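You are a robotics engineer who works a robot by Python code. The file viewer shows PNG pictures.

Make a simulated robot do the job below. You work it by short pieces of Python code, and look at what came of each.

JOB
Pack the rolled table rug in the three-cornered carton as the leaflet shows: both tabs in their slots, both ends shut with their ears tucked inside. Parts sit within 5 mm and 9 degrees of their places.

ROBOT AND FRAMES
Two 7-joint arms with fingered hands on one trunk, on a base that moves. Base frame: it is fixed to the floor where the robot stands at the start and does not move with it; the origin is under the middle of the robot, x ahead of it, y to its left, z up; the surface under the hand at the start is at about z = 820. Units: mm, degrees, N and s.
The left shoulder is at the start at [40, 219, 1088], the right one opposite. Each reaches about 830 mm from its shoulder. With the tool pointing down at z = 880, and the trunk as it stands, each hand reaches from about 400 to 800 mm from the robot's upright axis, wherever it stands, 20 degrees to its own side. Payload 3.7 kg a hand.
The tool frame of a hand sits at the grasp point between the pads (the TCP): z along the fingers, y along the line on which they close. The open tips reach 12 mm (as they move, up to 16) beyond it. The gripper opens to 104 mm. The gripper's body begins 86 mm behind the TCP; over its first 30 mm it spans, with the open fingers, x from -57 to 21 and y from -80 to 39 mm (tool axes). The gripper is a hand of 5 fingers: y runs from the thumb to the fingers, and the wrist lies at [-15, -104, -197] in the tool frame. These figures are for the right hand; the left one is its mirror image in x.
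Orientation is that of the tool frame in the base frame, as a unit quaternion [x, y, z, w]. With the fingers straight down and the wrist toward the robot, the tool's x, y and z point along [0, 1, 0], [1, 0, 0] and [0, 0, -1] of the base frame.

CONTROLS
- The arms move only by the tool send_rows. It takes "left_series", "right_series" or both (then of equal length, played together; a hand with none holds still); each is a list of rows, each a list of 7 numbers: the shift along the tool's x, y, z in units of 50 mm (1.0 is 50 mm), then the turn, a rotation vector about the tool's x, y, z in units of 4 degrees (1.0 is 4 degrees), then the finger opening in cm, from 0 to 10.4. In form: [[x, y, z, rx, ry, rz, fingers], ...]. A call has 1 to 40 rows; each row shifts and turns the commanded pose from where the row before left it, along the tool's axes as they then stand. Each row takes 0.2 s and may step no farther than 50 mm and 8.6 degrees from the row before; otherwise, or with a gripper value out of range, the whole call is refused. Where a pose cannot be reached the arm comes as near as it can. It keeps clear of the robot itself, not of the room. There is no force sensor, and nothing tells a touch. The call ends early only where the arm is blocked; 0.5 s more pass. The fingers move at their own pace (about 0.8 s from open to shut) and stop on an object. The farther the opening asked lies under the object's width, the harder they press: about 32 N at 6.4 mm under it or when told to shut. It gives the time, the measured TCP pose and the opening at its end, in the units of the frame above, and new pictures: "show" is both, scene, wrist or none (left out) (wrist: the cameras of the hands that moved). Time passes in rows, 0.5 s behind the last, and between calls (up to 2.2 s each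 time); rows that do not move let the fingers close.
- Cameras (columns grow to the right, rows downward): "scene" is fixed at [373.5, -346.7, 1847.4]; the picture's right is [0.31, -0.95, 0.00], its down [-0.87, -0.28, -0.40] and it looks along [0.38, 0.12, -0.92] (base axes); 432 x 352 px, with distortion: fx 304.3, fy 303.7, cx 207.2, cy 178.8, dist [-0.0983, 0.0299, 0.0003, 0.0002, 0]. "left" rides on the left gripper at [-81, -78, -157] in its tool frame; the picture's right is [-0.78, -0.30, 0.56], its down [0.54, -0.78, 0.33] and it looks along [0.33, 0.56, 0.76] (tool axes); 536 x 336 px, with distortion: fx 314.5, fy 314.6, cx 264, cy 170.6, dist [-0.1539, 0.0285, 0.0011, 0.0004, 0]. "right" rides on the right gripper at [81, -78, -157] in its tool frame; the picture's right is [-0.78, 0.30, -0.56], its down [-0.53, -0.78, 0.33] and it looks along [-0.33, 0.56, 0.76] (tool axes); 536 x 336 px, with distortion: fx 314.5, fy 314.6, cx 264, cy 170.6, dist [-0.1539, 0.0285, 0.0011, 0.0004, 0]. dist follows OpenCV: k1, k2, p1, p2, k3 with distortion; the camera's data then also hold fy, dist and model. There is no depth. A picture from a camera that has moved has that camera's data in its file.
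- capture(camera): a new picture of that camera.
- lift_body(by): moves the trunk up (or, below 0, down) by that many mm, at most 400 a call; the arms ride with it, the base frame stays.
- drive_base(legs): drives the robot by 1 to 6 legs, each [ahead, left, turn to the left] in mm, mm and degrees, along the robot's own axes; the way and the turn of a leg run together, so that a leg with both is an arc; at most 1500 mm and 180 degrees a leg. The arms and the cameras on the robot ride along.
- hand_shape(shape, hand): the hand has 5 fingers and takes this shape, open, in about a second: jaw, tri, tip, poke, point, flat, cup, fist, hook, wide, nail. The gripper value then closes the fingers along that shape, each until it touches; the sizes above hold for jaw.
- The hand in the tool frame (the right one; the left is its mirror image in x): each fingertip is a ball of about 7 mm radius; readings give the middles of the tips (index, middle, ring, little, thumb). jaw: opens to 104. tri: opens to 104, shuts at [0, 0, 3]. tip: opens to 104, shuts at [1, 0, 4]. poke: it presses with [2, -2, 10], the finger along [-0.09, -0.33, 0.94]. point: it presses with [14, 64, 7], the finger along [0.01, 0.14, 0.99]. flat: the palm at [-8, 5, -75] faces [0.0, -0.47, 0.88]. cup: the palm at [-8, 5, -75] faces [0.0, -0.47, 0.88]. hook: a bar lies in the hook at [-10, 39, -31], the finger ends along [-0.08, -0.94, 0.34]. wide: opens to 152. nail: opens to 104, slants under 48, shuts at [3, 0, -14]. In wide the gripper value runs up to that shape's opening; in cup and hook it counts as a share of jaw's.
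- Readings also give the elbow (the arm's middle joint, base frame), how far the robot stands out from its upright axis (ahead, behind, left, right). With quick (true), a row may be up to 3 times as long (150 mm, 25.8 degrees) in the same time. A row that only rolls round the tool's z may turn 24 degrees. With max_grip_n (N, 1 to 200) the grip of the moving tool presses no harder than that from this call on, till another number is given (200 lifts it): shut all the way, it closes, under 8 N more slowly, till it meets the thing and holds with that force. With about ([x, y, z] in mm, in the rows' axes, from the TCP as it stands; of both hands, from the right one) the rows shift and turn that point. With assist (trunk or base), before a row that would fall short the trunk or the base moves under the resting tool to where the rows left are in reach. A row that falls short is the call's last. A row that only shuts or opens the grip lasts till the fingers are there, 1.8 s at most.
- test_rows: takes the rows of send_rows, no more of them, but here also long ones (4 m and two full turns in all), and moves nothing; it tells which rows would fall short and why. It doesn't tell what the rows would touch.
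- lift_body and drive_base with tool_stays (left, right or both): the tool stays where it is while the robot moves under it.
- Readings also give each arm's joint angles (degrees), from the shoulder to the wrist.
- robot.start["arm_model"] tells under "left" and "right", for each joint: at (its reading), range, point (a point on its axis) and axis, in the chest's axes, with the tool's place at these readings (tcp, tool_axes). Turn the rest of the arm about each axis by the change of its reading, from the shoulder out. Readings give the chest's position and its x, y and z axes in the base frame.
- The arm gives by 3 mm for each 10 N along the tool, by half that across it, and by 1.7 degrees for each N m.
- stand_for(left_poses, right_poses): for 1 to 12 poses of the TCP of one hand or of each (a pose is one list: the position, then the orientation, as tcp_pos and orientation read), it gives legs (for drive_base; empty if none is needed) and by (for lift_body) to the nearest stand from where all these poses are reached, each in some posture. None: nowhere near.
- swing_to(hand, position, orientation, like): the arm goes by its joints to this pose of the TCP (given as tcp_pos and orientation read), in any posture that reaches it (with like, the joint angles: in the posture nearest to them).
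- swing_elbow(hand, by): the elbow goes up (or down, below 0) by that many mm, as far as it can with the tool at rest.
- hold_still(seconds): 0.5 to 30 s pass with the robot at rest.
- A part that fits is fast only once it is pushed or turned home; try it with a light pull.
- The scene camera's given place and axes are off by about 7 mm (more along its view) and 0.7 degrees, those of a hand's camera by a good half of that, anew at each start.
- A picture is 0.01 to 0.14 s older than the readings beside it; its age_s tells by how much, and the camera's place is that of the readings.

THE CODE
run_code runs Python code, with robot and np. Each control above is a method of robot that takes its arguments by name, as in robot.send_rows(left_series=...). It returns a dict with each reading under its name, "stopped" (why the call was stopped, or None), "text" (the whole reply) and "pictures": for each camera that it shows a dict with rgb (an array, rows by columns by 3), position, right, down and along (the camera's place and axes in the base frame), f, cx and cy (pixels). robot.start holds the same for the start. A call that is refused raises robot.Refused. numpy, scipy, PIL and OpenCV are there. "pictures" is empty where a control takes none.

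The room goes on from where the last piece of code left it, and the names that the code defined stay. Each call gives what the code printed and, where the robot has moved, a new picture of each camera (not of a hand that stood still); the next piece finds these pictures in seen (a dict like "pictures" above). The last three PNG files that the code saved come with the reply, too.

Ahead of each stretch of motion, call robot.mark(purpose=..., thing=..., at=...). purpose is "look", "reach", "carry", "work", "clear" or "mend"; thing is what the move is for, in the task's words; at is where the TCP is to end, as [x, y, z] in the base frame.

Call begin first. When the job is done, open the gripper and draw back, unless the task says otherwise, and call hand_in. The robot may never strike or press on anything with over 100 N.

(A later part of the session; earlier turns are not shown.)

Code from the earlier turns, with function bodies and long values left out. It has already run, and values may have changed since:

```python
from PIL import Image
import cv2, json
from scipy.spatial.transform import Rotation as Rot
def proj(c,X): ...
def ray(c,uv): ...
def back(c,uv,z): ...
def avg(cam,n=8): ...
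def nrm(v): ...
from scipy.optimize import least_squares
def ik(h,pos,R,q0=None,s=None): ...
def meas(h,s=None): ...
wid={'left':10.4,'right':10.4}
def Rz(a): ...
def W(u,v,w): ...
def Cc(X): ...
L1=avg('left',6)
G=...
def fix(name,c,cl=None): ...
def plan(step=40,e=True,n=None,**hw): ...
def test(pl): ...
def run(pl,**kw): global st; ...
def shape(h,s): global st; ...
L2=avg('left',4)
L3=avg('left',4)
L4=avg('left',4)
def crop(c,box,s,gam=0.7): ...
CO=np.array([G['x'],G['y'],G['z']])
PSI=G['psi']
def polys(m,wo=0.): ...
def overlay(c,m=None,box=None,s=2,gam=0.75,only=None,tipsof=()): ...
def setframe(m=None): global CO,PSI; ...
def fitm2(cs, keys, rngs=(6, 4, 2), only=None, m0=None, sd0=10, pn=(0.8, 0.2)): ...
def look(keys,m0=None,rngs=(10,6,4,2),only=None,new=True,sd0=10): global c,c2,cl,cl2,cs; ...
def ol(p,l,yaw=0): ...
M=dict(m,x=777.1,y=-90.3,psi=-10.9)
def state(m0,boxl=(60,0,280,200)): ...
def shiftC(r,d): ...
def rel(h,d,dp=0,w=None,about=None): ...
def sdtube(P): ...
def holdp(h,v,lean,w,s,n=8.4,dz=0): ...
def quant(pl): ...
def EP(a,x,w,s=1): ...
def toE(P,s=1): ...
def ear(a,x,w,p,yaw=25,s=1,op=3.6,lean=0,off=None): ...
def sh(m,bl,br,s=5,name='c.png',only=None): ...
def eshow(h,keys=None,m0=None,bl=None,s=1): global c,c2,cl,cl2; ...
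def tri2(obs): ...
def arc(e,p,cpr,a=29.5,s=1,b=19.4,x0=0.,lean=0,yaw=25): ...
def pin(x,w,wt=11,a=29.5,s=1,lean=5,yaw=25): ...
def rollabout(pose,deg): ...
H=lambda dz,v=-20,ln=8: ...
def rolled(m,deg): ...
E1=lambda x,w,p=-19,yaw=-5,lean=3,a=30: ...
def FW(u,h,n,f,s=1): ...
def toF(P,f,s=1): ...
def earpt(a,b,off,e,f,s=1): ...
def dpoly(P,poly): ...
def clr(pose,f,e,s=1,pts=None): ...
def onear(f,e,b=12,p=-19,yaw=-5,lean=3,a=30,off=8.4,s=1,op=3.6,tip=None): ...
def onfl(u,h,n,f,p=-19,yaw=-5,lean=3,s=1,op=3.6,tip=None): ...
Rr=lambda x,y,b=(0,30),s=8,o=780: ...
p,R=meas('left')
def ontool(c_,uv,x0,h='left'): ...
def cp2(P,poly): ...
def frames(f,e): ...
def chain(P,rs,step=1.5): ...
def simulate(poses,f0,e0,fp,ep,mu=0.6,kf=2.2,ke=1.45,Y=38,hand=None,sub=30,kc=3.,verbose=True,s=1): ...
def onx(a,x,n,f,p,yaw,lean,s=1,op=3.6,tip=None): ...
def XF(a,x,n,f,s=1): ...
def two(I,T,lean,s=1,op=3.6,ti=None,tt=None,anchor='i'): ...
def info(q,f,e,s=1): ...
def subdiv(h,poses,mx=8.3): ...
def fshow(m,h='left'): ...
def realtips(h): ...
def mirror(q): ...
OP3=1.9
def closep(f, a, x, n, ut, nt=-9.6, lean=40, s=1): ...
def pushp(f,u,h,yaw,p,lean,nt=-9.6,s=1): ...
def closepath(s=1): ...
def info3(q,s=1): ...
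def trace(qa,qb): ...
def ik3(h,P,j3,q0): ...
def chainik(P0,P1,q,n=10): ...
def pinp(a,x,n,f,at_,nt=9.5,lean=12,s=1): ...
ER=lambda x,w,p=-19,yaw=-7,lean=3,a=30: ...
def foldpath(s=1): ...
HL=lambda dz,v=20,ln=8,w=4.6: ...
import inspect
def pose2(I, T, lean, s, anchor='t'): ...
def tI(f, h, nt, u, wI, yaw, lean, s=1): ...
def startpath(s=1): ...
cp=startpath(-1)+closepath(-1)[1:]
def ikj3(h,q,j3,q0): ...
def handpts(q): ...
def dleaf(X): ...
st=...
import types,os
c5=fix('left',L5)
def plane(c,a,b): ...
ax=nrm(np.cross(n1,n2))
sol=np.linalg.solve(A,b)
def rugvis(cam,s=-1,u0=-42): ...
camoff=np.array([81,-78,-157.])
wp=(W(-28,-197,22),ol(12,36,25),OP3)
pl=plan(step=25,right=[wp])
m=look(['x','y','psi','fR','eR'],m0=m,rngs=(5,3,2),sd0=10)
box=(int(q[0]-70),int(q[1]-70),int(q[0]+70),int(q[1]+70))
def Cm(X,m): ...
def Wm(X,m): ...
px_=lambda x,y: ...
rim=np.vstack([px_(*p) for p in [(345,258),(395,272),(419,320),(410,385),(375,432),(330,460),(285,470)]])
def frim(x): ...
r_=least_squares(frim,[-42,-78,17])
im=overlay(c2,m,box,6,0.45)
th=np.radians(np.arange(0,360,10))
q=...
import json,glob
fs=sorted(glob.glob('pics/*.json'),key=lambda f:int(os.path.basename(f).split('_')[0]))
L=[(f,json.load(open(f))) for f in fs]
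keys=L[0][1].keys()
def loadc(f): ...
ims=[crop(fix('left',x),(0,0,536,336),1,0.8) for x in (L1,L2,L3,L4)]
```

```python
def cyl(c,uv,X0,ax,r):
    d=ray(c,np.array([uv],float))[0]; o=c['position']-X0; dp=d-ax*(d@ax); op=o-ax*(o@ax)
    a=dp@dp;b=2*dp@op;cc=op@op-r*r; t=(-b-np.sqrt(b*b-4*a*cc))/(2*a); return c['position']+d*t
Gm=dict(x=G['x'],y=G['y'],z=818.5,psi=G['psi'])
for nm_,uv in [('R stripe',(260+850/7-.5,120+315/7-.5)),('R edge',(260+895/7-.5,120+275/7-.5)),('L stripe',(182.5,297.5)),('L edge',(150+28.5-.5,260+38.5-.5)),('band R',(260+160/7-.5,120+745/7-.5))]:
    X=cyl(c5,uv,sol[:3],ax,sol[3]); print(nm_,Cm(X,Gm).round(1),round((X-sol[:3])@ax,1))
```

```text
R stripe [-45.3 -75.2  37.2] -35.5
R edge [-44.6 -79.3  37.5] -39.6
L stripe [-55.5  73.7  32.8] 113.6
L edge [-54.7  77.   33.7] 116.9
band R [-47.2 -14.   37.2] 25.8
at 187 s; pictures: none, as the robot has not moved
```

```python
uniq=[];last={}
for f,d in L:
    cam=os.path.basename(f)[:-5].split('_')[1]
    if cam=='scene' or 'position' not in d: continue
    p=np.array(d['position'])
    if cam in last and np.linalg.norm(p-last[cam])<2: continue
    last[cam]=p; uniq.append((f,cam,Cc(p).round(0)))
print(len(uniq))
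for f,cam,p in uniq: print(os.path.basename(f)[:-5],p.astype(int).tolist(),end='; ')
```

```text
96
000_left [-323, 110, 459]; 000_right [-385, -89, 441]; 045_right [-142, -128, 441]; 051_left [-46, 58, 459]; 060_left [-219, 61, 236]; 064_right [-141, -128, 443]; 067_left [-220, 60, 180]; 073_left [-73, -104, 198]; 081_left [-77, -101, 182]; 083_right [122, -9, 208]; 092_right [133, -26, 158]; 103_right [126, -27, 161]; 109_right [120, -28, 175]; 113_left [-77, -99, 183]; 142_right [128, -29, 157]; 146_left [-83, -95, 182]; 152_right [118, -29, 160]; 162_right [118, -28, 167]; 172_right [75, -28, 268]; 192_left [-81, -98, 182]; 208_right [128, 26, 157]; 212_left [-82, -98, 179]; 218_right [119, 24, 158]; 229_right [172, 21, 204]; 240_right [113, 26, 257]; 255_left [-88, -99, 180]; 259_right [131, 25, 173]; 273_right [128, 26, 224]; 301_right [37, 31, 238]; 315_right [78, 32, 270]; 325_left [-100, -96, 180]; 335_left [-78, 127, 229]; 356_left [-73, 139, 191]; 360_right [134, 71, 201]; 375_left [-71, 135, 193]; 379_right [-54, 85, 295]; 392_left [-103, 297, 197]; 396_right [124, 147, 273]; 413_left [-126, 316, 112]; 417_right [109, 167, 214]; 427_left [-127, 319, 106]; 441_left [-126, 320, 107]; 445_right [72, 168, 277]; 459_right [-41, 168, 312]; 475_right [-7, 168, 302]; 490_right [0, 168, 290]; 518_right [-5, 167, 290]; 535_right [53, 168, 266]; 552_right [129, 129, 234]; 569_right [88, 139, 257]; 598_right [-118, 176, 230]; 614_right [-49, 168, 271]; 646_right [-8, 166, 269]; 662_right [-181, 173, 177]; 672_left [-127, 321, 107]; 676_right [-190, 170, 156]; 690_right [-187, 170, 155]; 704_right [-190, 171, 150]; 718_right [-201, 172, 139]; 732_right [-206, 173, 131]; 746_right [-207, 173, 129]; 763_right [-205, 172, 131]; 776_left [-129, 319, 108]; 780_right [-170, 35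, 204]; 795_left [-112, 117, 202]; 799_right [-163, 33, 207]; 811_left [-35, 61, 176]; 825_left [-43, 58, 168]; 835_left [-70, 45, 161]; 839_right [-165, 33, 206]; 851_left [-108, 61, 172]; 855_right [-164, 31, 206]; 885_left [-96, 48, 156]; 889_right [-166, 33, 205]; 895_left [-135, 46, 149]; 913_left [-70, 98, 178]; 917_right [-201, 41, 160]; 928_left [-61, 97, 182]; 932_right [-226, 38, 139]; 942_left [-71, 92, 184]; 958_left [-72, 68, 209]; 962_right [-203, 39, 157]; 974_left [-31, 97, 197]; 1014_left [-124, 58, 162]; 1049_left [-193, -3, 219]; 1053_right [-84, -113, 223]; 1065_left [-197, -39, 159]; 1069_right [-59, -97, 184]; 1082_left [-220, -39, 139]; 1086_right [-58, -98, 182]; 1096_left [-198, -40, 158]; 1100_right [-73, -61, 210]; 1116_right [-125, -64, 164]; 1154_right [-154, -241, 233]; 1173_right [-167, -239, 193]; 1183_right [-118, -268, 176];
at 187 s; pictures: none, as the robot has not moved
```

```python
ims=[]
for k in ['413','441','672','776']:
    cc=fix('left',loadc(f'pics/{k}_left.json')); q=proj(cc,W(-42,80,20))[0]; print(k,q.round())
    ims.append(crop(cc,(0,0,536,336),1,0.7))
Image.fromarray(np.vstack([np.hstack(ims[:2]),np.hstack(ims[2:])])).resize((1608,1008)).save('a.png')
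```

```text
413 [193.  71.]
441 [196.  73.]
672 [196.  74.]
776 [195.  75.]
at 187 s; pictures: a.png
```

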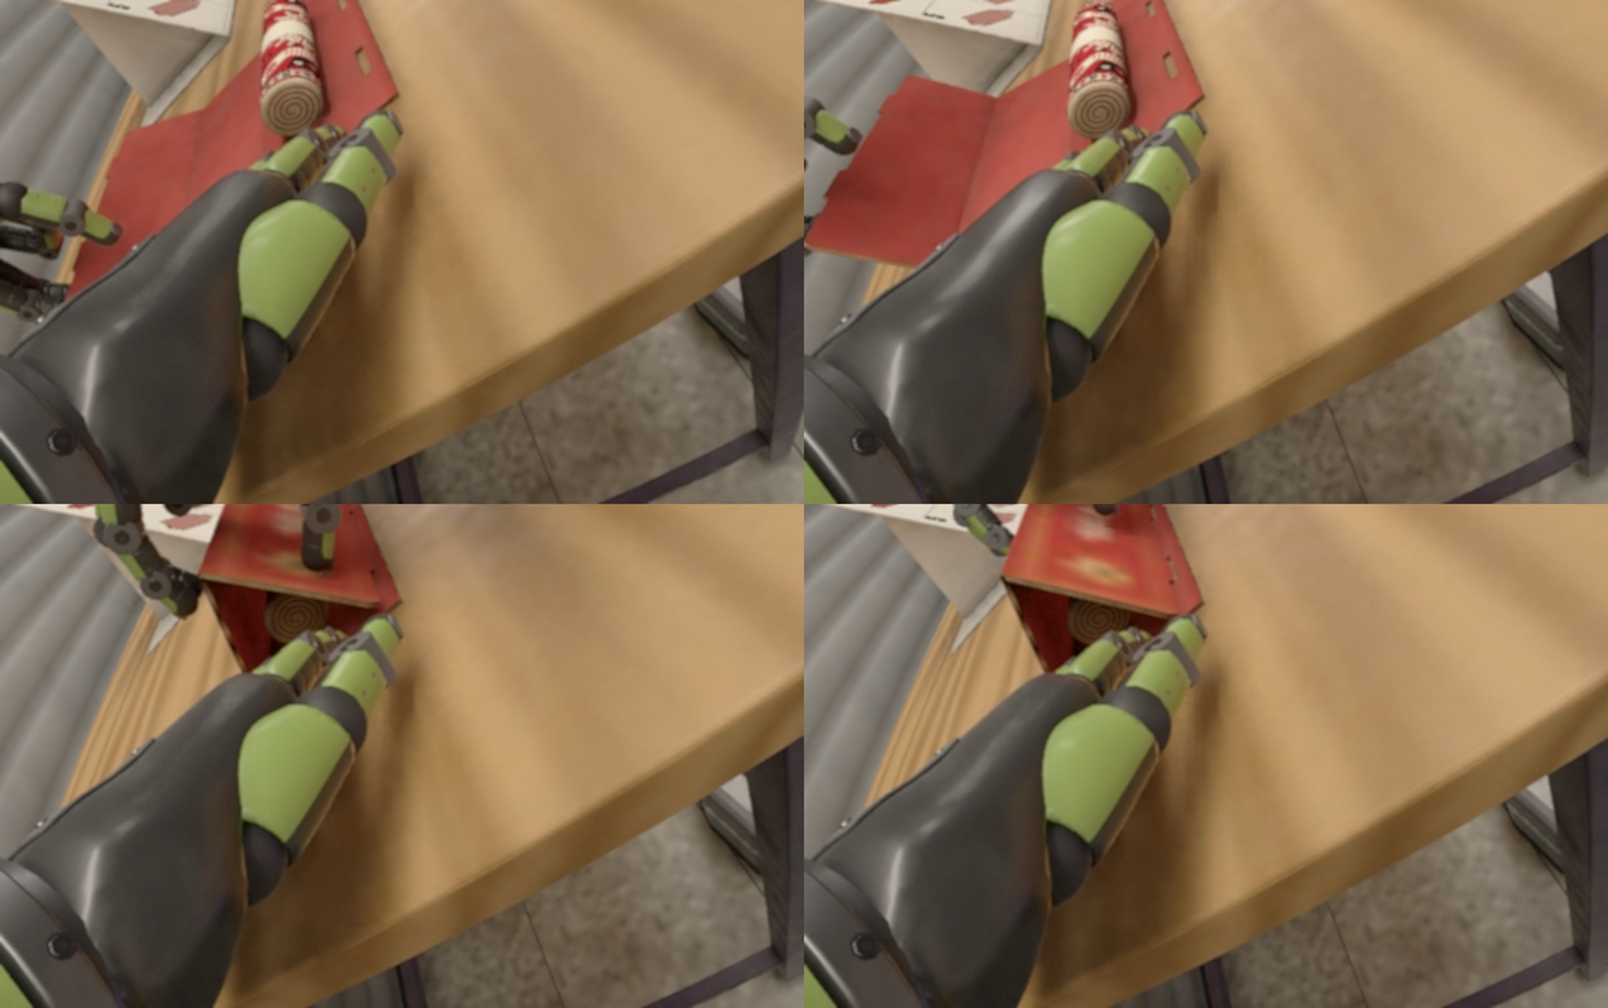

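```python
c441=fix('left',loadc('pics/441_left.json')); c776=fix('left',loadc('pics/776_left.json'))
b_=(165,35,235,105)
Image.fromarray(np.hstack([crop(c441,b_,11,0.7),crop(c776,b_,11,0.45)])).save('a.png')
ims=[crop(fix('right',loadc(f'pics/{k}_right.json')),(0,0,536,336),1,0.8) for k in ['396','417','445','459']]
Image.fromarray(np.vstack([np.hstack(ims[:2]),np.hstack(ims[2:])])).resize((1608,1008)).save('b.png')
ca=fix('right',avg('right',12)); Image.fromarray(crop(ca,(110,115,170,180),14,0.4)).save('c.png')
```

```text
at 187 s; pictures: a.png, b.png, c.png
```

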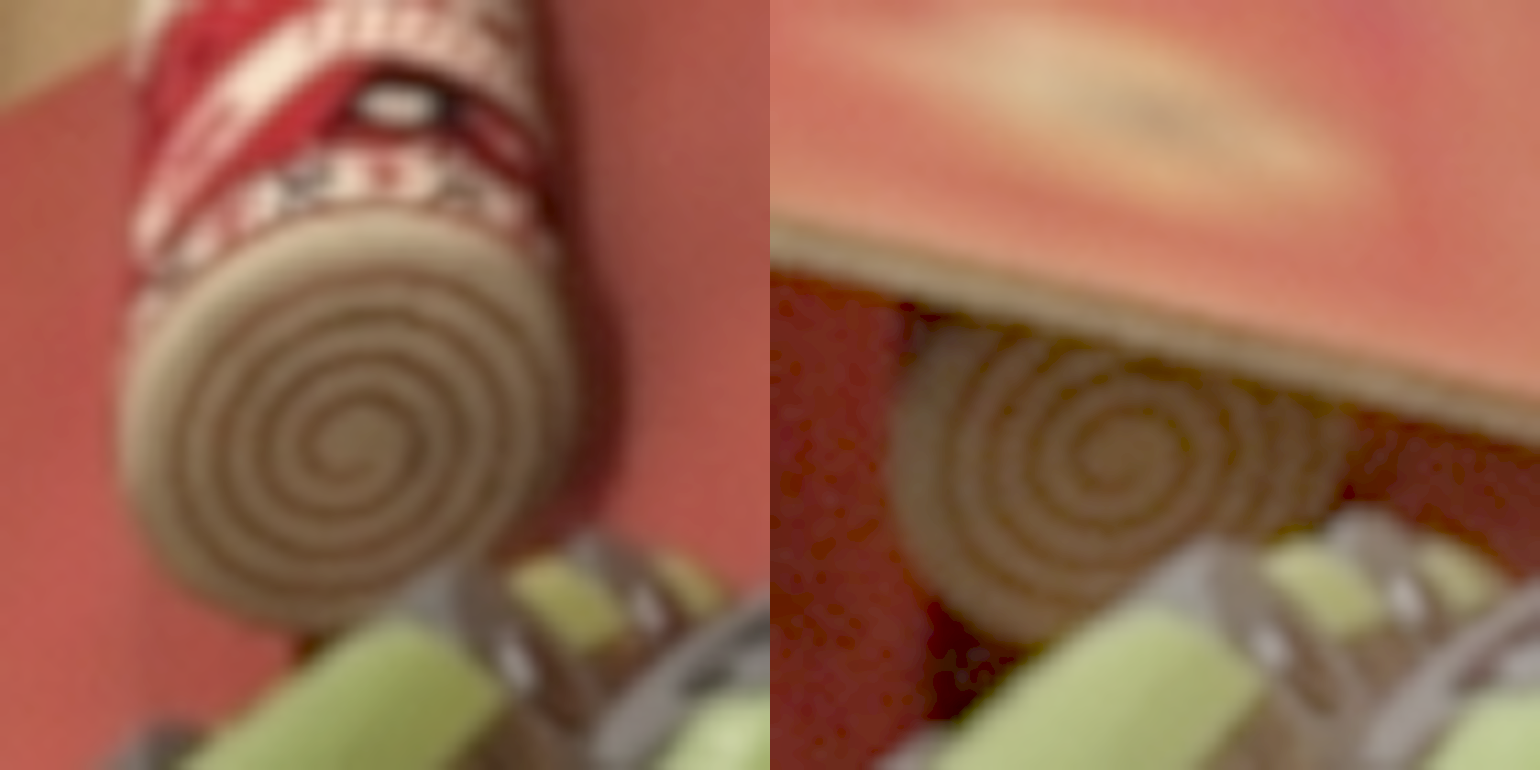

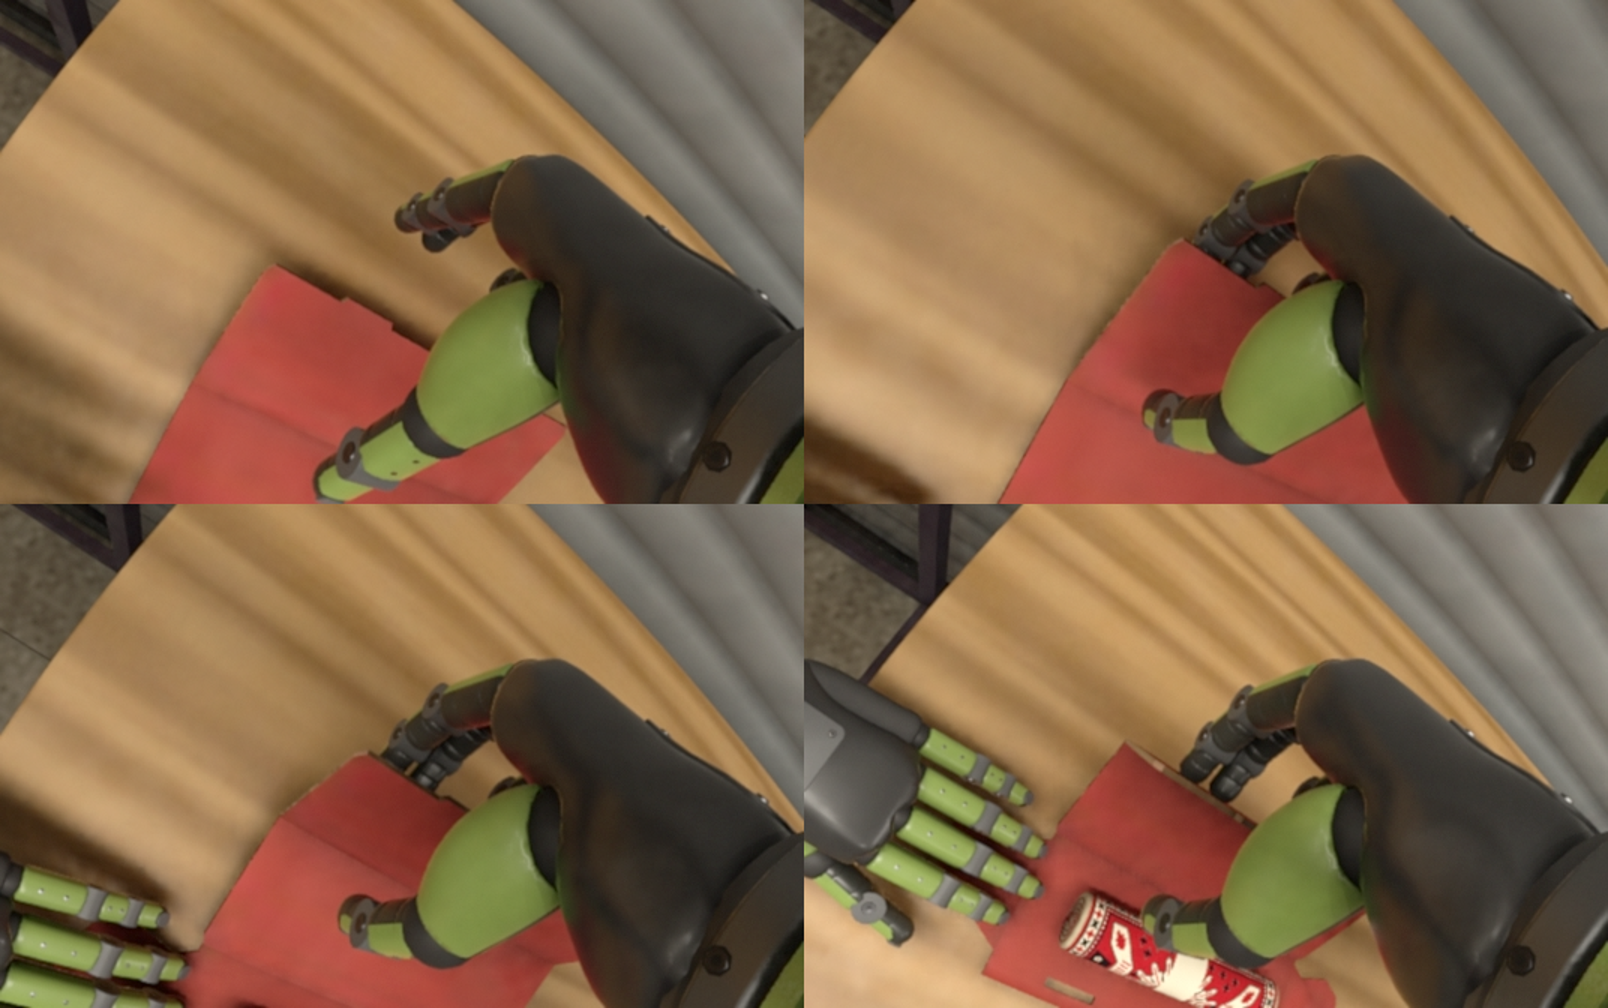

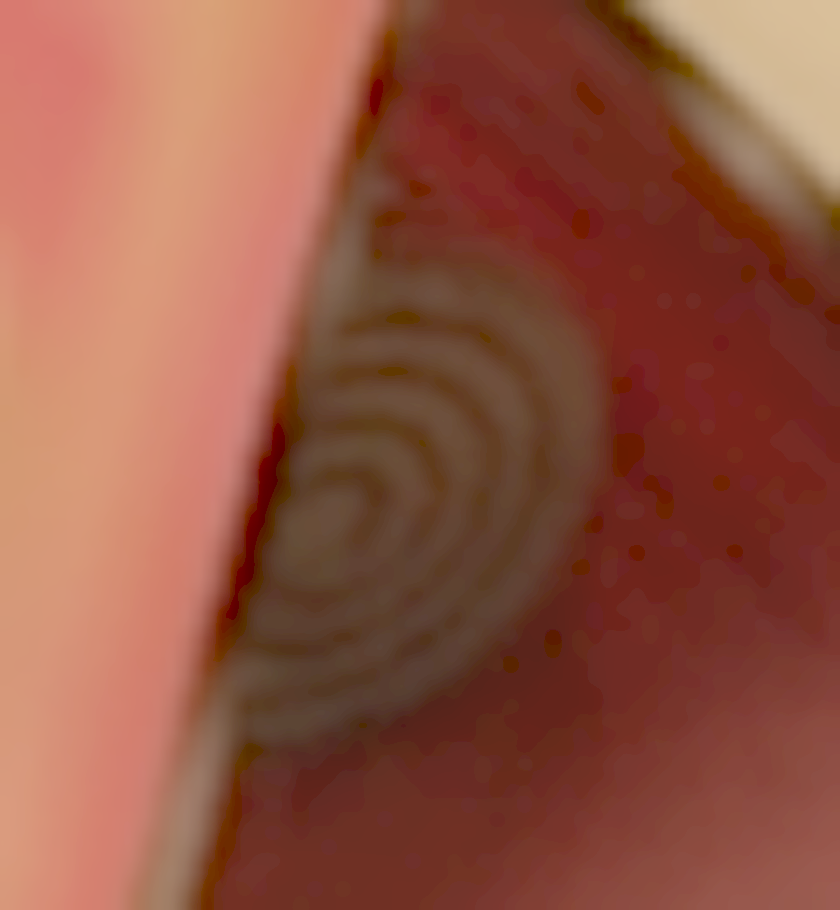

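```python
ims=[];cs_=[]
for k in ['459','475','490','518','614','646']:
    cc=fix('right',loadc(f'pics/{k}_right.json')); cs_.append(cc); ims.append(crop(cc,(90,180,400,336),2,0.7))
Image.fromarray(np.vstack([np.hstack(ims[i:i+2]) for i in (0,2,4)])).save('a.png')
Image.fromarray(crop(cs_[0],(100,216,380,336),6,0.7)).save('b.png')
```

```text
at 187 s; pictures: a.png, b.png
```

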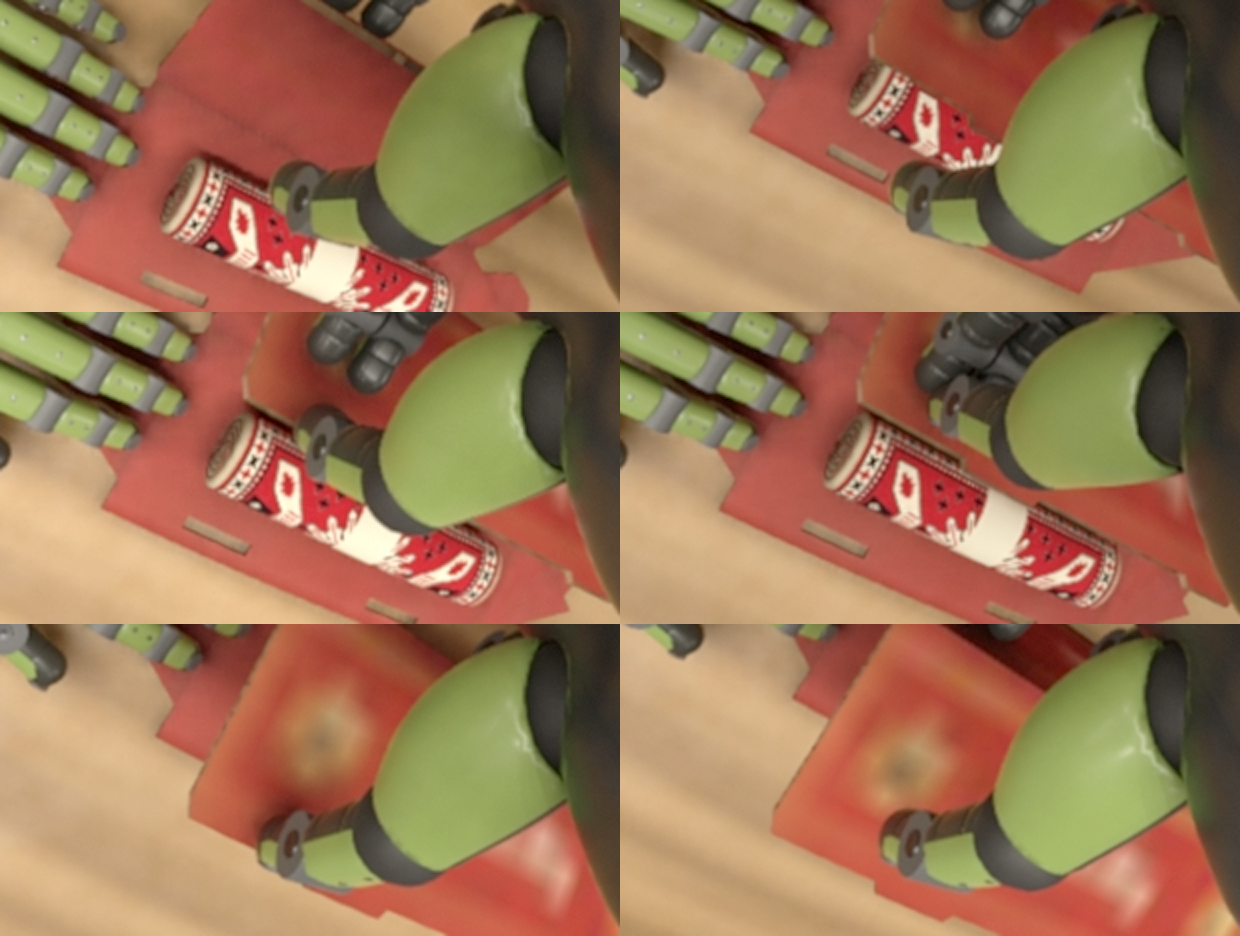

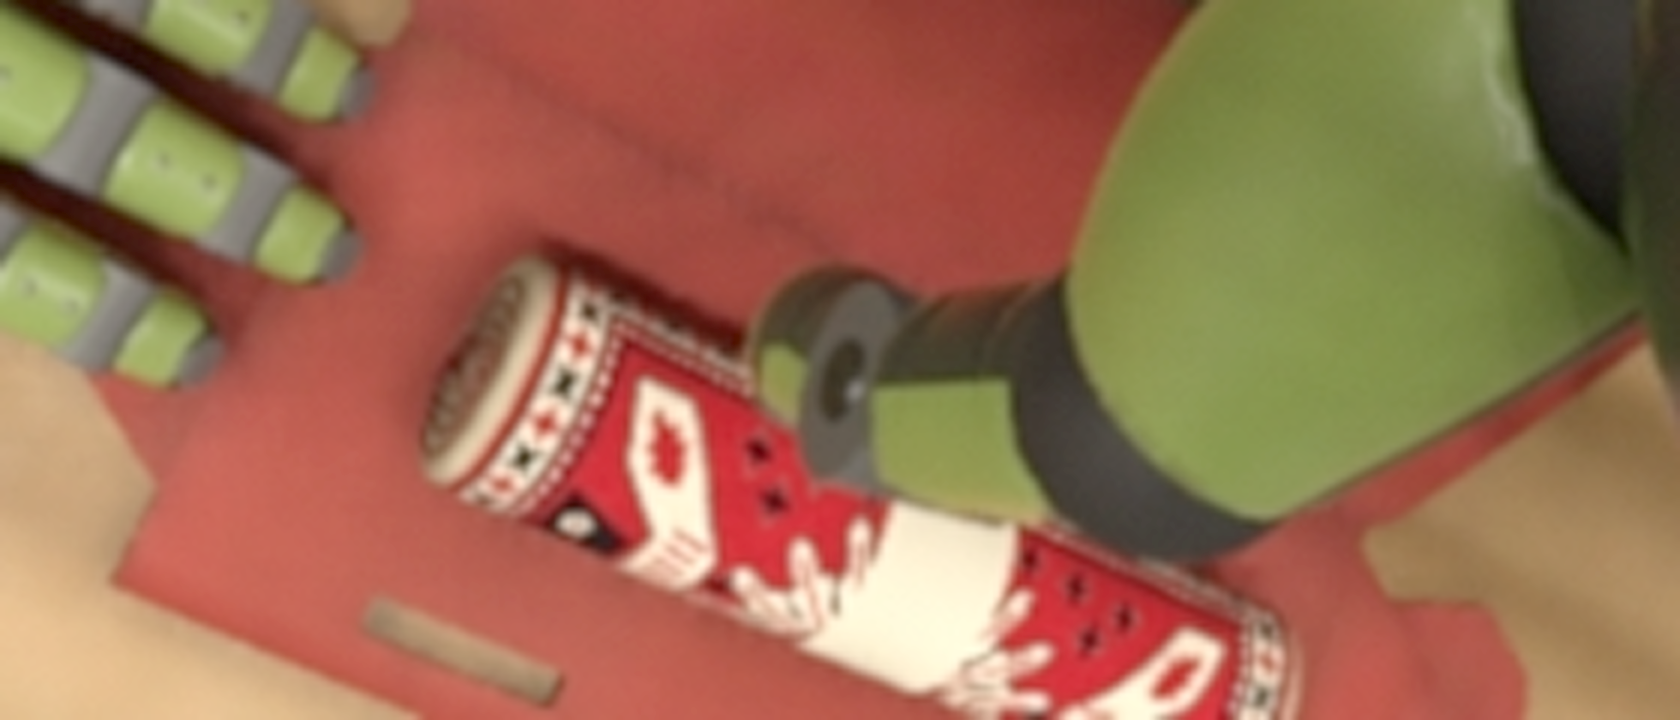

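```python
cc=cs_[0]; P6=lambda x,y:np.array([[100+x/6-.5,216+y/6-.5]])
for nm_,p,w_ in [('corner',(113,580),1.5),('notch',(155,482),1.5),('slot a',(378,596),2.5),('slot b',(565,675),2.5),('spiral',(478,365),20),('far notch',(1362,540),1.5)]:
    print(nm_,Cc(back(cc,P6(*p),818.5+w_)).round(1))
X0=W(-42,0,20); ax_=Rz(PSI)@np.array([0,1.,0])
for nm_,p in [('L stripe',(535,370)),('band L',(862,570)),('band R',(1003,610)),('R stripe',(1283,700))]:
    print(nm_,Cc(cyl(cc,P6(*p)[0],X0,ax_,17.7)).round(1))
# the left camera's view of the same end
for cc,p in ((c441,(358,445)),(c776,(345,458))):
    print([Cc(back(cc,np.array([[165+p[0]/11-.5,35+p[1]/11-.5]]),818.5+w_)).round(1).tolist() for w_ in (19,20,21)])
print(tri2([(cs_[0],P6(478,365)[0]),(c441,(165+358/11-.5,35+445/11-.5))]))
```

```text
corner [[-94.  112.5   1.5]]
notch [[-78.6 113.6   1.5]]
slot a [[-81.   74.4   2.5]]
slot b [[-81.6  40.1   2.5]]
spiral [[-42.5  81.1  20. ]]
far notch [[  -5.  -110.3    1.5]]
L stripe [-39.7  78.3  37.6]
band L [-47.   15.8  37. ]
band R [-44.3 -10.8  37.6]
R stripe [-40.7 -72.3  37.6]
[[[-41.8, 81.4, 19.0]], [[-42.7, 84.1, 20.0]], [[-43.6, 86.8, 21.0]]]
[[[-42.0, 81.3, 19.0]], [[-43.0, 83.9, 20.0]], [[-44.0, 86.6, 21.0]]]
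(array([750.34164544,  -5.17730047, 837.4452093 ]), [array([-0. , -0.5]), array([ 0.3, -0.4])])
at 187 s; pictures: none, as the robot has not moved
```

```python
lf=[f for f,d in L if f.endswith('left.json') and int(os.path.basename(f).split('_')[0])>=1100]
rf=[f for f,d in L if f.endswith('right.json') and int(os.path.basename(f).split('_')[0])>=1100]
from itertools import groupby
def grp(fl,cam):
    out=[];cur=[]
    for f in fl:
        c_=loadc(f)
        if cur and np.linalg.norm(c_['position']-cur[-1][1]['position'])>0.15: out.append(cur);cur=[]
        cur.append((f,c_))
    out.append(cur); res=[]
    for g in out:
        c_=dict(g[-1][1]); c_['rgb']=np.mean([x[1]['rgb'].astype(float) for x in g],0).round().astype(np.uint8); res.append((g[0][0],len(g),fix(cam,c_)))
    return res
GL=grp(lf,'left'); GR=grp(rf,'right')
m0=dict(M); m0.update(fR=16.5,eR=76)
for nm_,n_,c_ in GL+GR:
    print(nm_,n_,Cc(c_['position']).round(1),end=' ')
    mm,_=fitm2([c_],['x','y','psi'],(4,3,2),only=['base','lid','wall','slotL','slotR'],m0=m0,pn=(0.05,0.02))
    print('    right end',Cc(Wm((-42,-113.5,0),mm)).round(1))
```

```text
pics/1108_left.json 2 [-197.6  -37.6  158.3] [64] med px 0.29 {'x': (776.7, 0.2), 'y': (-91.9, 0.3), 'psi': (-10.0, 0.1)}
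    right end [ -42.9 -113.3    0. ]
pics/1112_left.json 12 [-197.   -36.4  158.9] [70] med px 0.28 {'x': (777.7, 0.2), 'y': (-91.2, 0.2), 'psi': (-10.3, 0.1)}
    right end [ -42.5 -112.3    0. ]
pics/1150_left.json 7 [-196.8  -37.9  159.1] [75] med px 0.25 {'x': (777.4, 0.1), 'y': (-94.4, 0.2), 'psi': (-11.2, 0.1)}
    right end [ -44.1 -114.8    0. ]
pics/1179_left.json 5 [-198.4  -38.9  158.2] [78] med px 0.38 {'x': (777.0, 0.1), 'y': (-94.9, 0.2), 'psi': (-11.2, 0.1)}
    right end [ -44.5 -115.3    0. ]
pics/1100_right.json 6 [-73.9 -61.8 210.2] [98] med px 0.68 {'x': (777.8, 0.1), 'y': (-92.9, 0.3), 'psi': (-10.0, 0.1)}
    right end [ -41.6 -114.1    0. ]
pics/1116_right.json 12 [-126.3  -64.4  163.2] [68] med px 0.41 {'x': (777.3, 0.1), 'y': (-92.5, 0.3), 'psi': (-10.2, 0.1)}
    right end [ -42.5 -113.7    0. ]
pics/1154_right.json 6 [-154.7 -241.6  232.1] [111] med px 0.39 {'x': (777.7, 0.2), 'y': (-92.6, 0.4), 'psi': (-11.1, 0.1)}
    right end [ -43.9 -113.1    0. ]
pics/1173_right.json 5 [-168.  -239.4  191.8] [81] med px 0.62 {'x': (779.8, 0.2), 'y': (-91.9, 0.4), 'psi': (-11.3, 0.1)}
    right end [ -42.5 -111.8    0. ]
pics/1183_right.json 5 [-119.1 -269.3  174.6] [104] med px 0.45 {'x': (778.3, 0.2), 'y': (-92.1, 0.5), 'psi': (-11.1, 0.1)}
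    right end [ -43.5 -112.4    0. ]
at 187 s; pictures: none, as the robot has not moved
```

```python
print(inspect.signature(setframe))
M.update(x=777.9,y=-92.8,psi=-11.1,fR=16.5,eR=76); setframe(M); print(CO,PSI,W(0,0,0))
PT=np.array([14,63,0.]); PD=nrm(np.array([0.01,0.14,0.99]))
def pointR(slope,yawf=0,roll=0):
    d=np.array([-np.sin(np.radians(yawf))*np.cos(np.radians(slope)),np.cos(np.radians(yawf))*np.cos(np.radians(slope)),-np.sin(np.radians(slope))])
    y=nrm(np.array([1,0,0.])-d*d[0]); y=Rot.from_rotvec(d*np.radians(roll)).apply(y)
    yt=nrm(np.array([0,1.,0])-PD*PD[1])
    return Rz(PSI)@np.c_[np.cross(y,d),y,d]@np.c_[np.cross(yt,PD),yt,PD].T,d
Rp,dp_=pointR(42)
Rc_=Rz(PSI).T@Rp; print(Rc_.round(2))
tipC=np.array([-42,-85.5,21.])
pk=lambda back_,dv=0:(W(*(tipC+[0,dv,0]-dp_*back_))-Rp@PT,Rp,wid['right'])
PP=[pk(50,-10),pk(0,-10),pk(0,0)]
for q in PP:
    pts={'little':(-43,30,-60),'little2':(-37,-8,-62),'mid':(-11,20,-43),'palm':(-58,20,-100),'cam':(81,-78,-157),'wrist':(-15,-104,-197),'thumb?':(5,-10,-20)}
    print(Cc(q[0]).round(),{k:Cc(q[0]+q[1]@np.array(v)).round().tolist() for k,v in pts.items()})
qq=np.array(st['right_joint angles'],float)
for q in PP: qq,e=ik('right',q[0],q[1],qq); print(qq.round(),round(e,2))
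test({'right':subdiv('right',PP)})
t_=np.linspace(0,60,13); X=tipC-dp_*t_[:,None]; print([round(float(sdtube(x[None])[0]),1) if True else 0 for x in X])
```

```text
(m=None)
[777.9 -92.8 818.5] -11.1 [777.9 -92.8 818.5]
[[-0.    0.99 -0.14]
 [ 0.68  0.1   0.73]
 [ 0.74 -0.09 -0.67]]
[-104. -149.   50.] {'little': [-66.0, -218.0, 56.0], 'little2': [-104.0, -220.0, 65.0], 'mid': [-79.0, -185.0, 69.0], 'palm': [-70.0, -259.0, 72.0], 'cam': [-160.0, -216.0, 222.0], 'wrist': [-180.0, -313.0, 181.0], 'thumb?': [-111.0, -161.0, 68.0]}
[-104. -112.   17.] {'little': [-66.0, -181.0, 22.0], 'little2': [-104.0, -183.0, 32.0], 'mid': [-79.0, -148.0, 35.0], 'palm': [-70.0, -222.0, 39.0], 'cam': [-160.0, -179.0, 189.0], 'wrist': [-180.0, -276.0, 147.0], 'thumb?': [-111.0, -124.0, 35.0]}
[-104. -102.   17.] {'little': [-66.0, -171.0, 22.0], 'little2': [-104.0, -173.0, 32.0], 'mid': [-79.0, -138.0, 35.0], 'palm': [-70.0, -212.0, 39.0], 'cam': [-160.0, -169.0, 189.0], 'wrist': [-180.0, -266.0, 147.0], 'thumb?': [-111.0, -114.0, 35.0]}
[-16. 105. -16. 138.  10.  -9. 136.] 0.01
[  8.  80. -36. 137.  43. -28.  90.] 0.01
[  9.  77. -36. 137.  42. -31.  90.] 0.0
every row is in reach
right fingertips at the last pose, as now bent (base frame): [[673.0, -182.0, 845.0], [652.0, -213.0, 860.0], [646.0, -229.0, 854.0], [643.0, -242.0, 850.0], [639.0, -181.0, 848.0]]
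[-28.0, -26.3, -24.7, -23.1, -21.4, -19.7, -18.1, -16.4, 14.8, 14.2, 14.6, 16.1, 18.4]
at 187 s; pictures: scene
```

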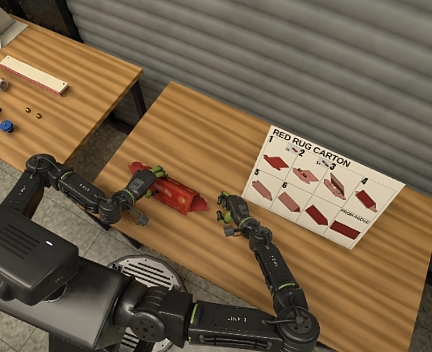

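```python
robot.mark(purpose='mend',thing='rolled table rug',at=[float(x) for x in PP[-1][0]])
shape('right','point')
ft=realtips('right'); print(ft)
PP=[pk(50,-10),pk(0,-10),pk(0,0)]
for q in PP: print(Cc(q[0]+ft@q[1].T).round().tolist())
c=fix('right',avg('right',2)); Image.fromarray(overlay(c,M,tipsof=['right'])).save('a.png')
```

```text
0.0 [[13.8, 64.3, -1.7], [-8.6, -6.8, -54.7], [-25.7, -9.9, -58.7], [-38.0, -10.6, -62.4], [18.6, 33.1, -27.2]]
[[ 14.2  64.3  -1. ]
 [ -8.9  -6.9 -54.6]
 [-25.1 -10.  -59.1]
 [-38.  -11.2 -61.7]
 [ 18.6  33.  -27.9]]
[[-41.0, -133.0, 55.0], [-104.0, -195.0, 81.0], [-106.0, -210.0, 72.0], [-107.0, -221.0, 64.0], [-68.0, -153.0, 79.0]]
[[-41.0, -96.0, 22.0], [-104.0, -158.0, 47.0], [-106.0, -173.0, 39.0], [-107.0, -183.0, 31.0], [-68.0, -116.0, 46.0]]
[[-41.0, -86.0, 22.0], [-104.0, -148.0, 47.0], [-106.0, -163.0, 39.0], [-107.0, -173.0, 31.0], [-68.0, -106.0, 46.0]]
at 189 s; pictures: scene, right, a.png
```

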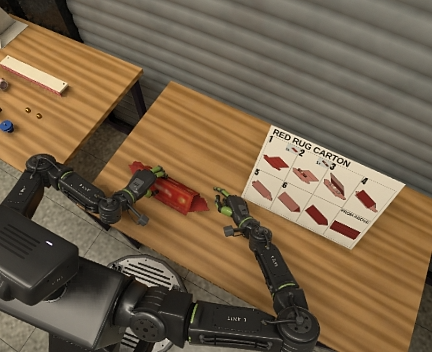

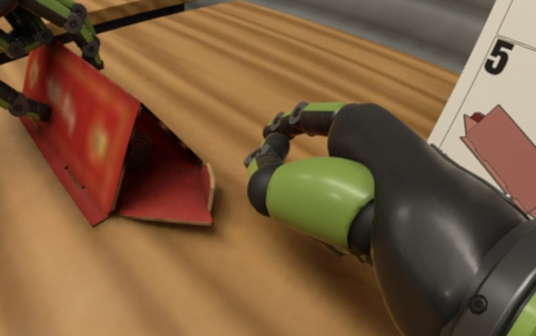

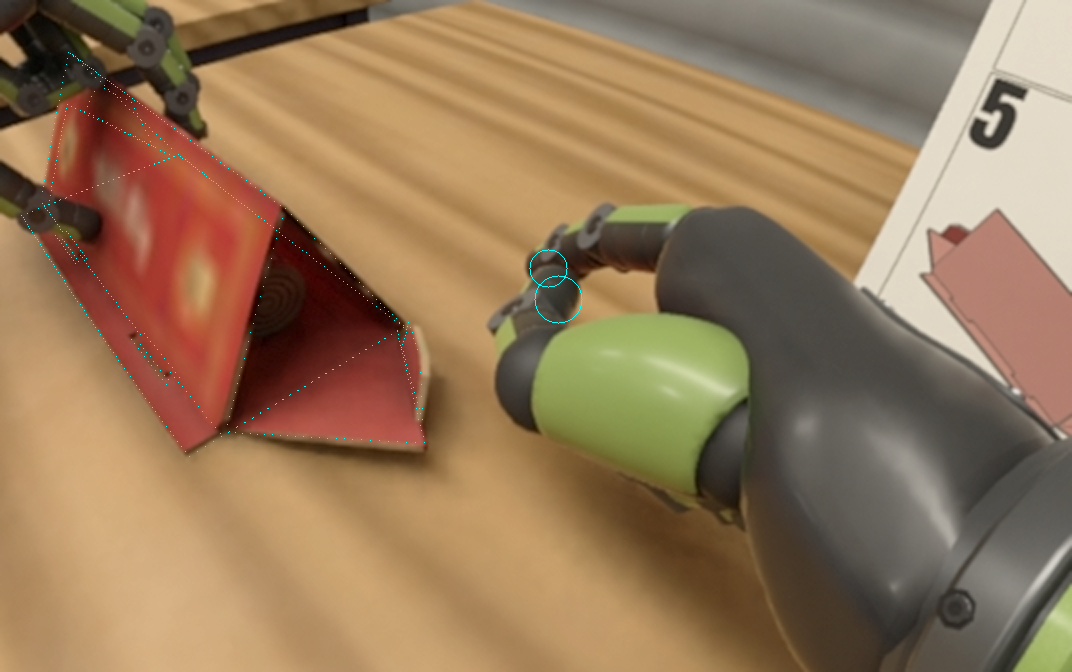

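```python
p_,R_=meas('right'); tl=lambda X:(np.array(X)-p_)@R_
def onray(uv,X0,L_):
    d=ray(c,np.array([uv],float))[0]; o=c['position']-X0; b=o@d/(d@d); disc=b*b-(o@o-L_*L_)/(d@d)
    return [c['position']+d*t for t in ((-b-np.sqrt(disc),-b+np.sqrt(disc)) if disc>0 else (-b,))]
Tt=p_+R@np.zeros(3)+R_@ft[4]
for ip in onray((258,158),Tt,26.7):
    print('IP',tl(ip).round(1),[tl(x).round(1).tolist() for x in onray((264,190),ip,32.5)])
It=p_+R_@ft[0]
for dip in onray((279,121),It,22):
    print('DIP',tl(dip).round(1),[tl(x).round(1).tolist() for x in onray((299,113),dip,26)])
Image.fromarray(crop(c,(225,85,365,235),7,0.55)).save('a.png')
```

```text
IP [ 32.4  12.  -37. ] [[32.5, -14.2, -56.1], [11.5, 14.1, -12.2]]
IP [18.3 38.8 -1.8] [[14.0, 10.7, -17.5], [-4.5, 35.6, 21.1]]
DIP [ 21.9  58.2 -20.7] [[22.7, 48.5, -44.8], [8.4, 80.1, -17.2]]
DIP [10.5 84.9  5.7] [[9.4, 77.7, -19.3], [-3.7, 106.7, 6.1]]
at 189 s; pictures: a.png
```

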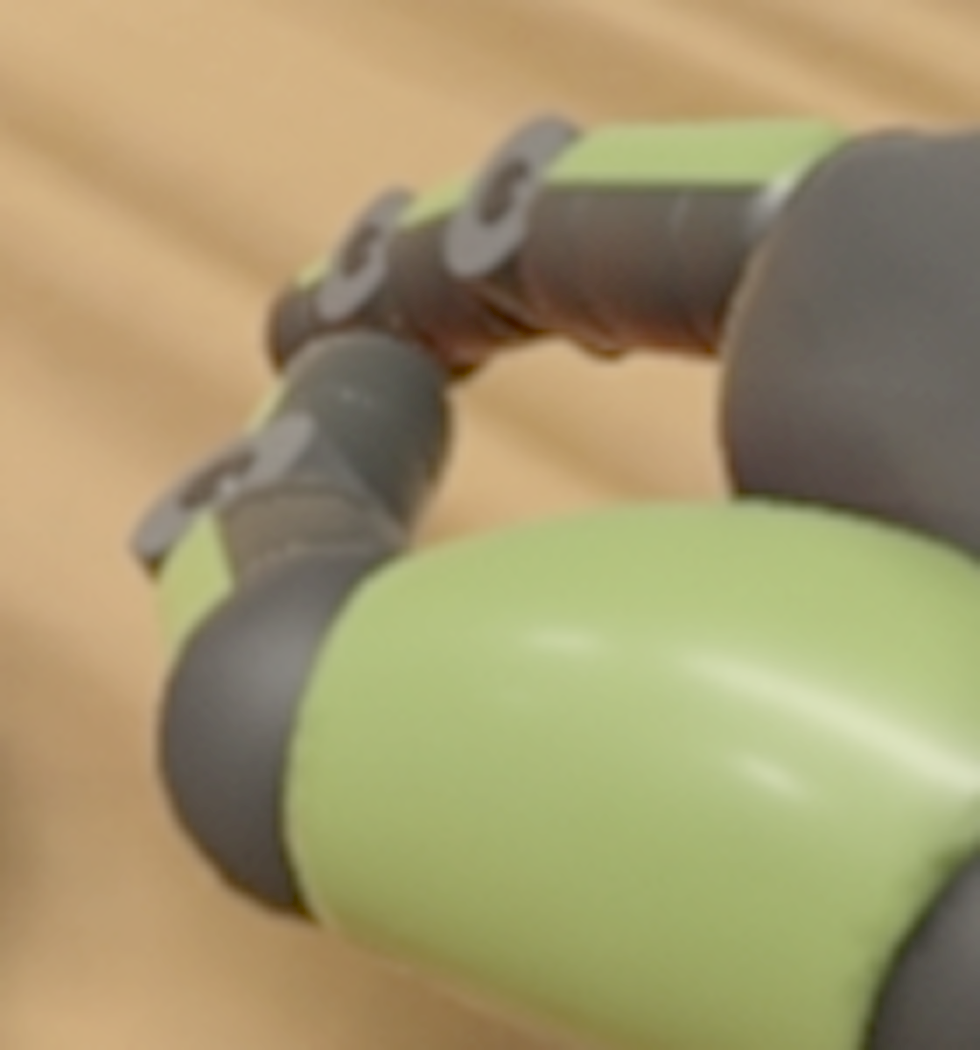

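```python
PT=np.array([14.2,64.2,-1.2])
lin=lambda a,b,n=10:np.linspace(a,b,n)
IDX=np.vstack([lin(PT,(13.5,61.5,-22)),lin((13.5,61.5,-22),(13,57,-48)),lin((13,57,-48),(12,48,-88))]); IR=np.r_[np.linspace(6.8,7.8,10),np.linspace(7.8,8.7,10),np.linspace(8.7,10,10)]
THM=np.vstack([lin((18.6,33,-27.6),(28,10,-33)),lin((28,10,-33),(30,-15,-52))]); TR=np.r_[np.linspace(8.3,9.5,10),np.linspace(9.5,12,10)]
OTH=np.vstack([lin((-9,-7,-55),(-11,35,-47)),lin((-25,-10,-59),(-28,33,-52)),lin((-38,-11,-62),(-46,28,-62))])
def gaps(q):
    o=[]
    for P_,r in ((IDX,IR),(THM,TR),(OTH,8.5)):
        X=Cc(q[0]+P_@q[1].T); o.append((round(float((np.abs(sdtube(X))-r).min()),1),round(float((X[:,2]-r).min()))))
    return o
for slope in (36,42):
  for roll in (0,-12,12,24):
    for yawf in (0,-8):
        Rp,dp_=pointR(slope,yawf,roll); tipC=np.array([-42.5,-85.3,20.]); q=pk(0,0)
        print(slope,roll,yawf,gaps(q),gaps(pk(0,-10)),'thumb',Cc(q[0]+q[1]@THM[0]).round(),ik('right',q[0],q[1],np.array([9,77,-36,137,42,-31,90.]))[0].round())
```

```text
36 0 0 [(8.4, 13), (-2.1, 33), (18.4, 2)] [(12.4, 13), (-1.0, 33), (28.3, 2)] thumb [ -70. -107.   42.] [  4.  77. -35. 135.  40. -21.  92.]
36 0 -8 [(4.6, 13), (-0.2, 32), (15.7, 0)] [(9.4, 13), (-0.1, 32), (25.7, 0)] thumb [ -73. -104.   40.] [-10.  69. -23. 138.  24. -28.  99.]
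36 -12 0 [(8.6, 13), (-4.1, 29), (22.4, -2)] [(12.5, 13), (-0.0, 29), (31.9, -2)] thumb [ -70. -111.   37.] [  8.  79. -44. 130.  40.  -8.  80.]
36 -12 -8 [(4.7, 13), (-2.2, 27), (19.4, -2)] [(9.5, 13), (-0.8, 27), (29.2, -2)] thumb [ -73. -108.   35.] [-13.  70. -22. 133.  24. -16.  87.]
36 12 0 [(8.3, 13), (-1.2, 38), (15.1, 8)] [(12.3, 13), (-1.2, 38), (25.0, 8)] thumb [ -68. -104.   46.] [  7.  75. -33. 138.  43. -34. 102.]
36 12 -8 [(4.4, 13), (0.8, 36), (13.0, 5)] [(9.3, 13), (0.8, 36), (22.7, 5)] thumb [ -71. -101.   44.] [ -1.  69. -28. 141.  28. -39. 109.]
36 24 0 [(8.1, 13), (-1.4, 42), (12.8, 15)] [(12.1, 13), (-1.4, 42), (22.3, 15)] thumb [ -65. -101.   50.] [ 14.  70. -33. 140.  49. -48. 110.]
36 24 -8 [(4.2, 13), (0.6, 40), (11.7, 12)] [(9.2, 13), (0.6, 40), (20.5, 12)] thumb [-69. -99.  49.] [  8.  65. -30. 141.  39. -50. 114.]
42 0 0 [(5.5, 13), (-1.0, 36), (16.8, 11)] [(10.2, 13), (-0.9, 36), (26.8, 11)] thumb [ -70. -105.   44.] [  9.  76. -36. 137.  41. -31.  90.]
42 0 -8 [(1.8, 13), (0.7, 34), (14.9, 10)] [(7.3, 13), (0.7, 34), (24.9, 10)] thumb [ -73. -102.   42.] [ -0.  72. -30. 140.  25. -36.  99.]
42 -12 0 [(5.7, 13), (-2.8, 31), (20.6, 8)] [(10.3, 13), (-0.7, 31), (30.3, 8)] thumb [ -70. -109.   40.] [ 10.  79. -41. 133.  43. -18.  77.]
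42 -12 -8 [(2.0, 13), (-1.1, 29), (18.3, 7)] [(7.4, 13), (-0.6, 29), (28.2, 7)] thumb [ -73. -106.   38.] [ -5.  74. -29. 136.  23. -23.  90.]
42 12 0 [(5.3, 13), (-0.3, 40), (13.8, 16)] [(10.0, 13), (-0.3, 40), (23.6, 16)] thumb [ -68. -101.   48.] [ 13.  72. -35. 140.  44. -46. 100.]
42 12 -8 [(1.7, 13), (1.4, 38), (12.6, 14)] [(7.2, 13), (1.4, 38), (22.0, 14)] thumb [-71. -99.  46.] [  8.  68. -33. 141.  34. -47. 104.]
42 24 0 [(5.2, 13), (-0.7, 43), (11.8, 23)] [(9.9, 13), (-0.7, 43), (21.0, 23)] thumb [-65. -98.  52.] [ 20.  66. -35. 141.  50. -60. 109.]
42 24 -8 [(1.5, 13), (1.1, 42), (11.6, 20)] [(7.0, 13), (1.1, 42), (19.9, 20)] thumb [-68. -96.  50.] [ 14.  61. -31. 141.  43. -62. 109.]
at 189 s; pictures: none, as the robot has not moved
```

```python
Rp,dp_=pointR(36,-5,12); tipC=np.array([-45,-85.3,20.])
PP=[pk(52,-10),pk(25,-10),pk(0,-10),pk(0,0)]
for q in PP: print(Cc(q[0]+q[1]@PT).round(),gaps(q))
pl=plan(step=22,right=[shiftC(PP[0],(14,-10,12)),PP[0],PP[1]]); pl['right']=subdiv('right',pl['right'])
Pm=polys(M)
def dflap(q,s='R'):
    o=[]
    for P_,r in ((IDX,IR),(THM,TR),(OTH,8.5)):
        X=q[0]+P_@q[1].T; S=[]
        for k in ('flap'+s,'ear'+s):
            p=Pm[k]; w_=np.random.RandomState(0).dirichlet(np.ones(len(p))*.3,600); S.append(w_@p)
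        S=np.vstack(S); o.append(round(float((np.linalg.norm(X[:,None]-S[None],axis=2).min(1)-r).min())))
    return o
for q in pl['right']+PP[2:]: print(Cc(q[0]+q[1]@PT).round(),gaps(q),dflap(q))
test({'right':pl['right']+PP[2:]})
```

```text
[ -49. -137.   51.] [(18.1, 44), (41.7, 67), (69.4, 37)]
[ -47. -115.   35.] [(9.5, 28), (18.9, 51), (45.7, 21)]
[-45. -95.  20.] [(8.5, 13), (2.3, 37), (24.0, 6)]
[-45. -85.  20.] [(3.9, 13), (2.3, 37), (14.3, 6)]
[  26. -162.   49.] [(59.1, 42), (71.1, 58), (105.5, 42)] [46, 44, 72]
[  27. -163.   55.] [(62.8, 48), (72.5, 65), (107.6, 48)] [50, 50, 76]
[  26. -164.   62.] [(65.3, 55), (72.5, 72), (108.5, 55)] [52, 55, 78]
[  23. -165.   66.] [(65.7, 59), (71.5, 77), (107.8, 58)] [53, 58, 79]
[  20. -164.   69.] [(64.1, 62), (69.9, 81), (105.6, 60)] [52, 59, 78]
[  14. -163.   71.] [(60.8, 64), (67.5, 83), (102.2, 60)] [49, 59, 76]
[   8. -162.   71.] [(56.0, 65), (64.3, 84), (97.9, 59)] [44, 58, 72]
[   1. -160.   71.] [(50.2, 64), (60.4, 84), (93.2, 58)] [39, 57, 68]
[  -7. -157.   69.] [(43.7, 63), (56.2, 84), (88.3, 56)] [33, 56, 64]
[ -16. -154.   67.] [(37.1, 61), (52.1, 83), (83.9, 54)] [28, 55, 59]
[ -26. -151.   65.] [(31.0, 58), (48.9, 81), (80.2, 51)] [24, 56, 57]
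[ -35. -147.   62.] [(26.5, 56), (47.2, 79), (77.0, 49)] [24, 58, 56]
[ -49. -137.   50.] [(17.5, 43), (41.0, 67), (68.6, 36)] [25, 57, 50]
[ -48. -124.   40.] [(10.1, 33), (27.9, 57), (55.2, 26)] [24, 49, 40]
[ -47. -115.   35.] [(9.5, 28), (18.9, 51), (45.7, 21)] [24, 44, 33]
[-45. -95.  20.] [(8.5, 13), (2.3, 37), (24.0, 6)] [17, 33, 18]
[-45. -85.  20.] [(3.9, 13), (2.3, 37), (14.3, 6)] [23, 36, 16]
every row is in reach
right fingertips at the last pose, as now bent (base frame): [[717.0, -168.0, 838.0], [638.0, -206.0, 866.0], [630.0, -217.0, 856.0], [625.0, -226.0, 847.0], [687.0, -179.0, 864.0]]
at 189 s; pictures: scene
```

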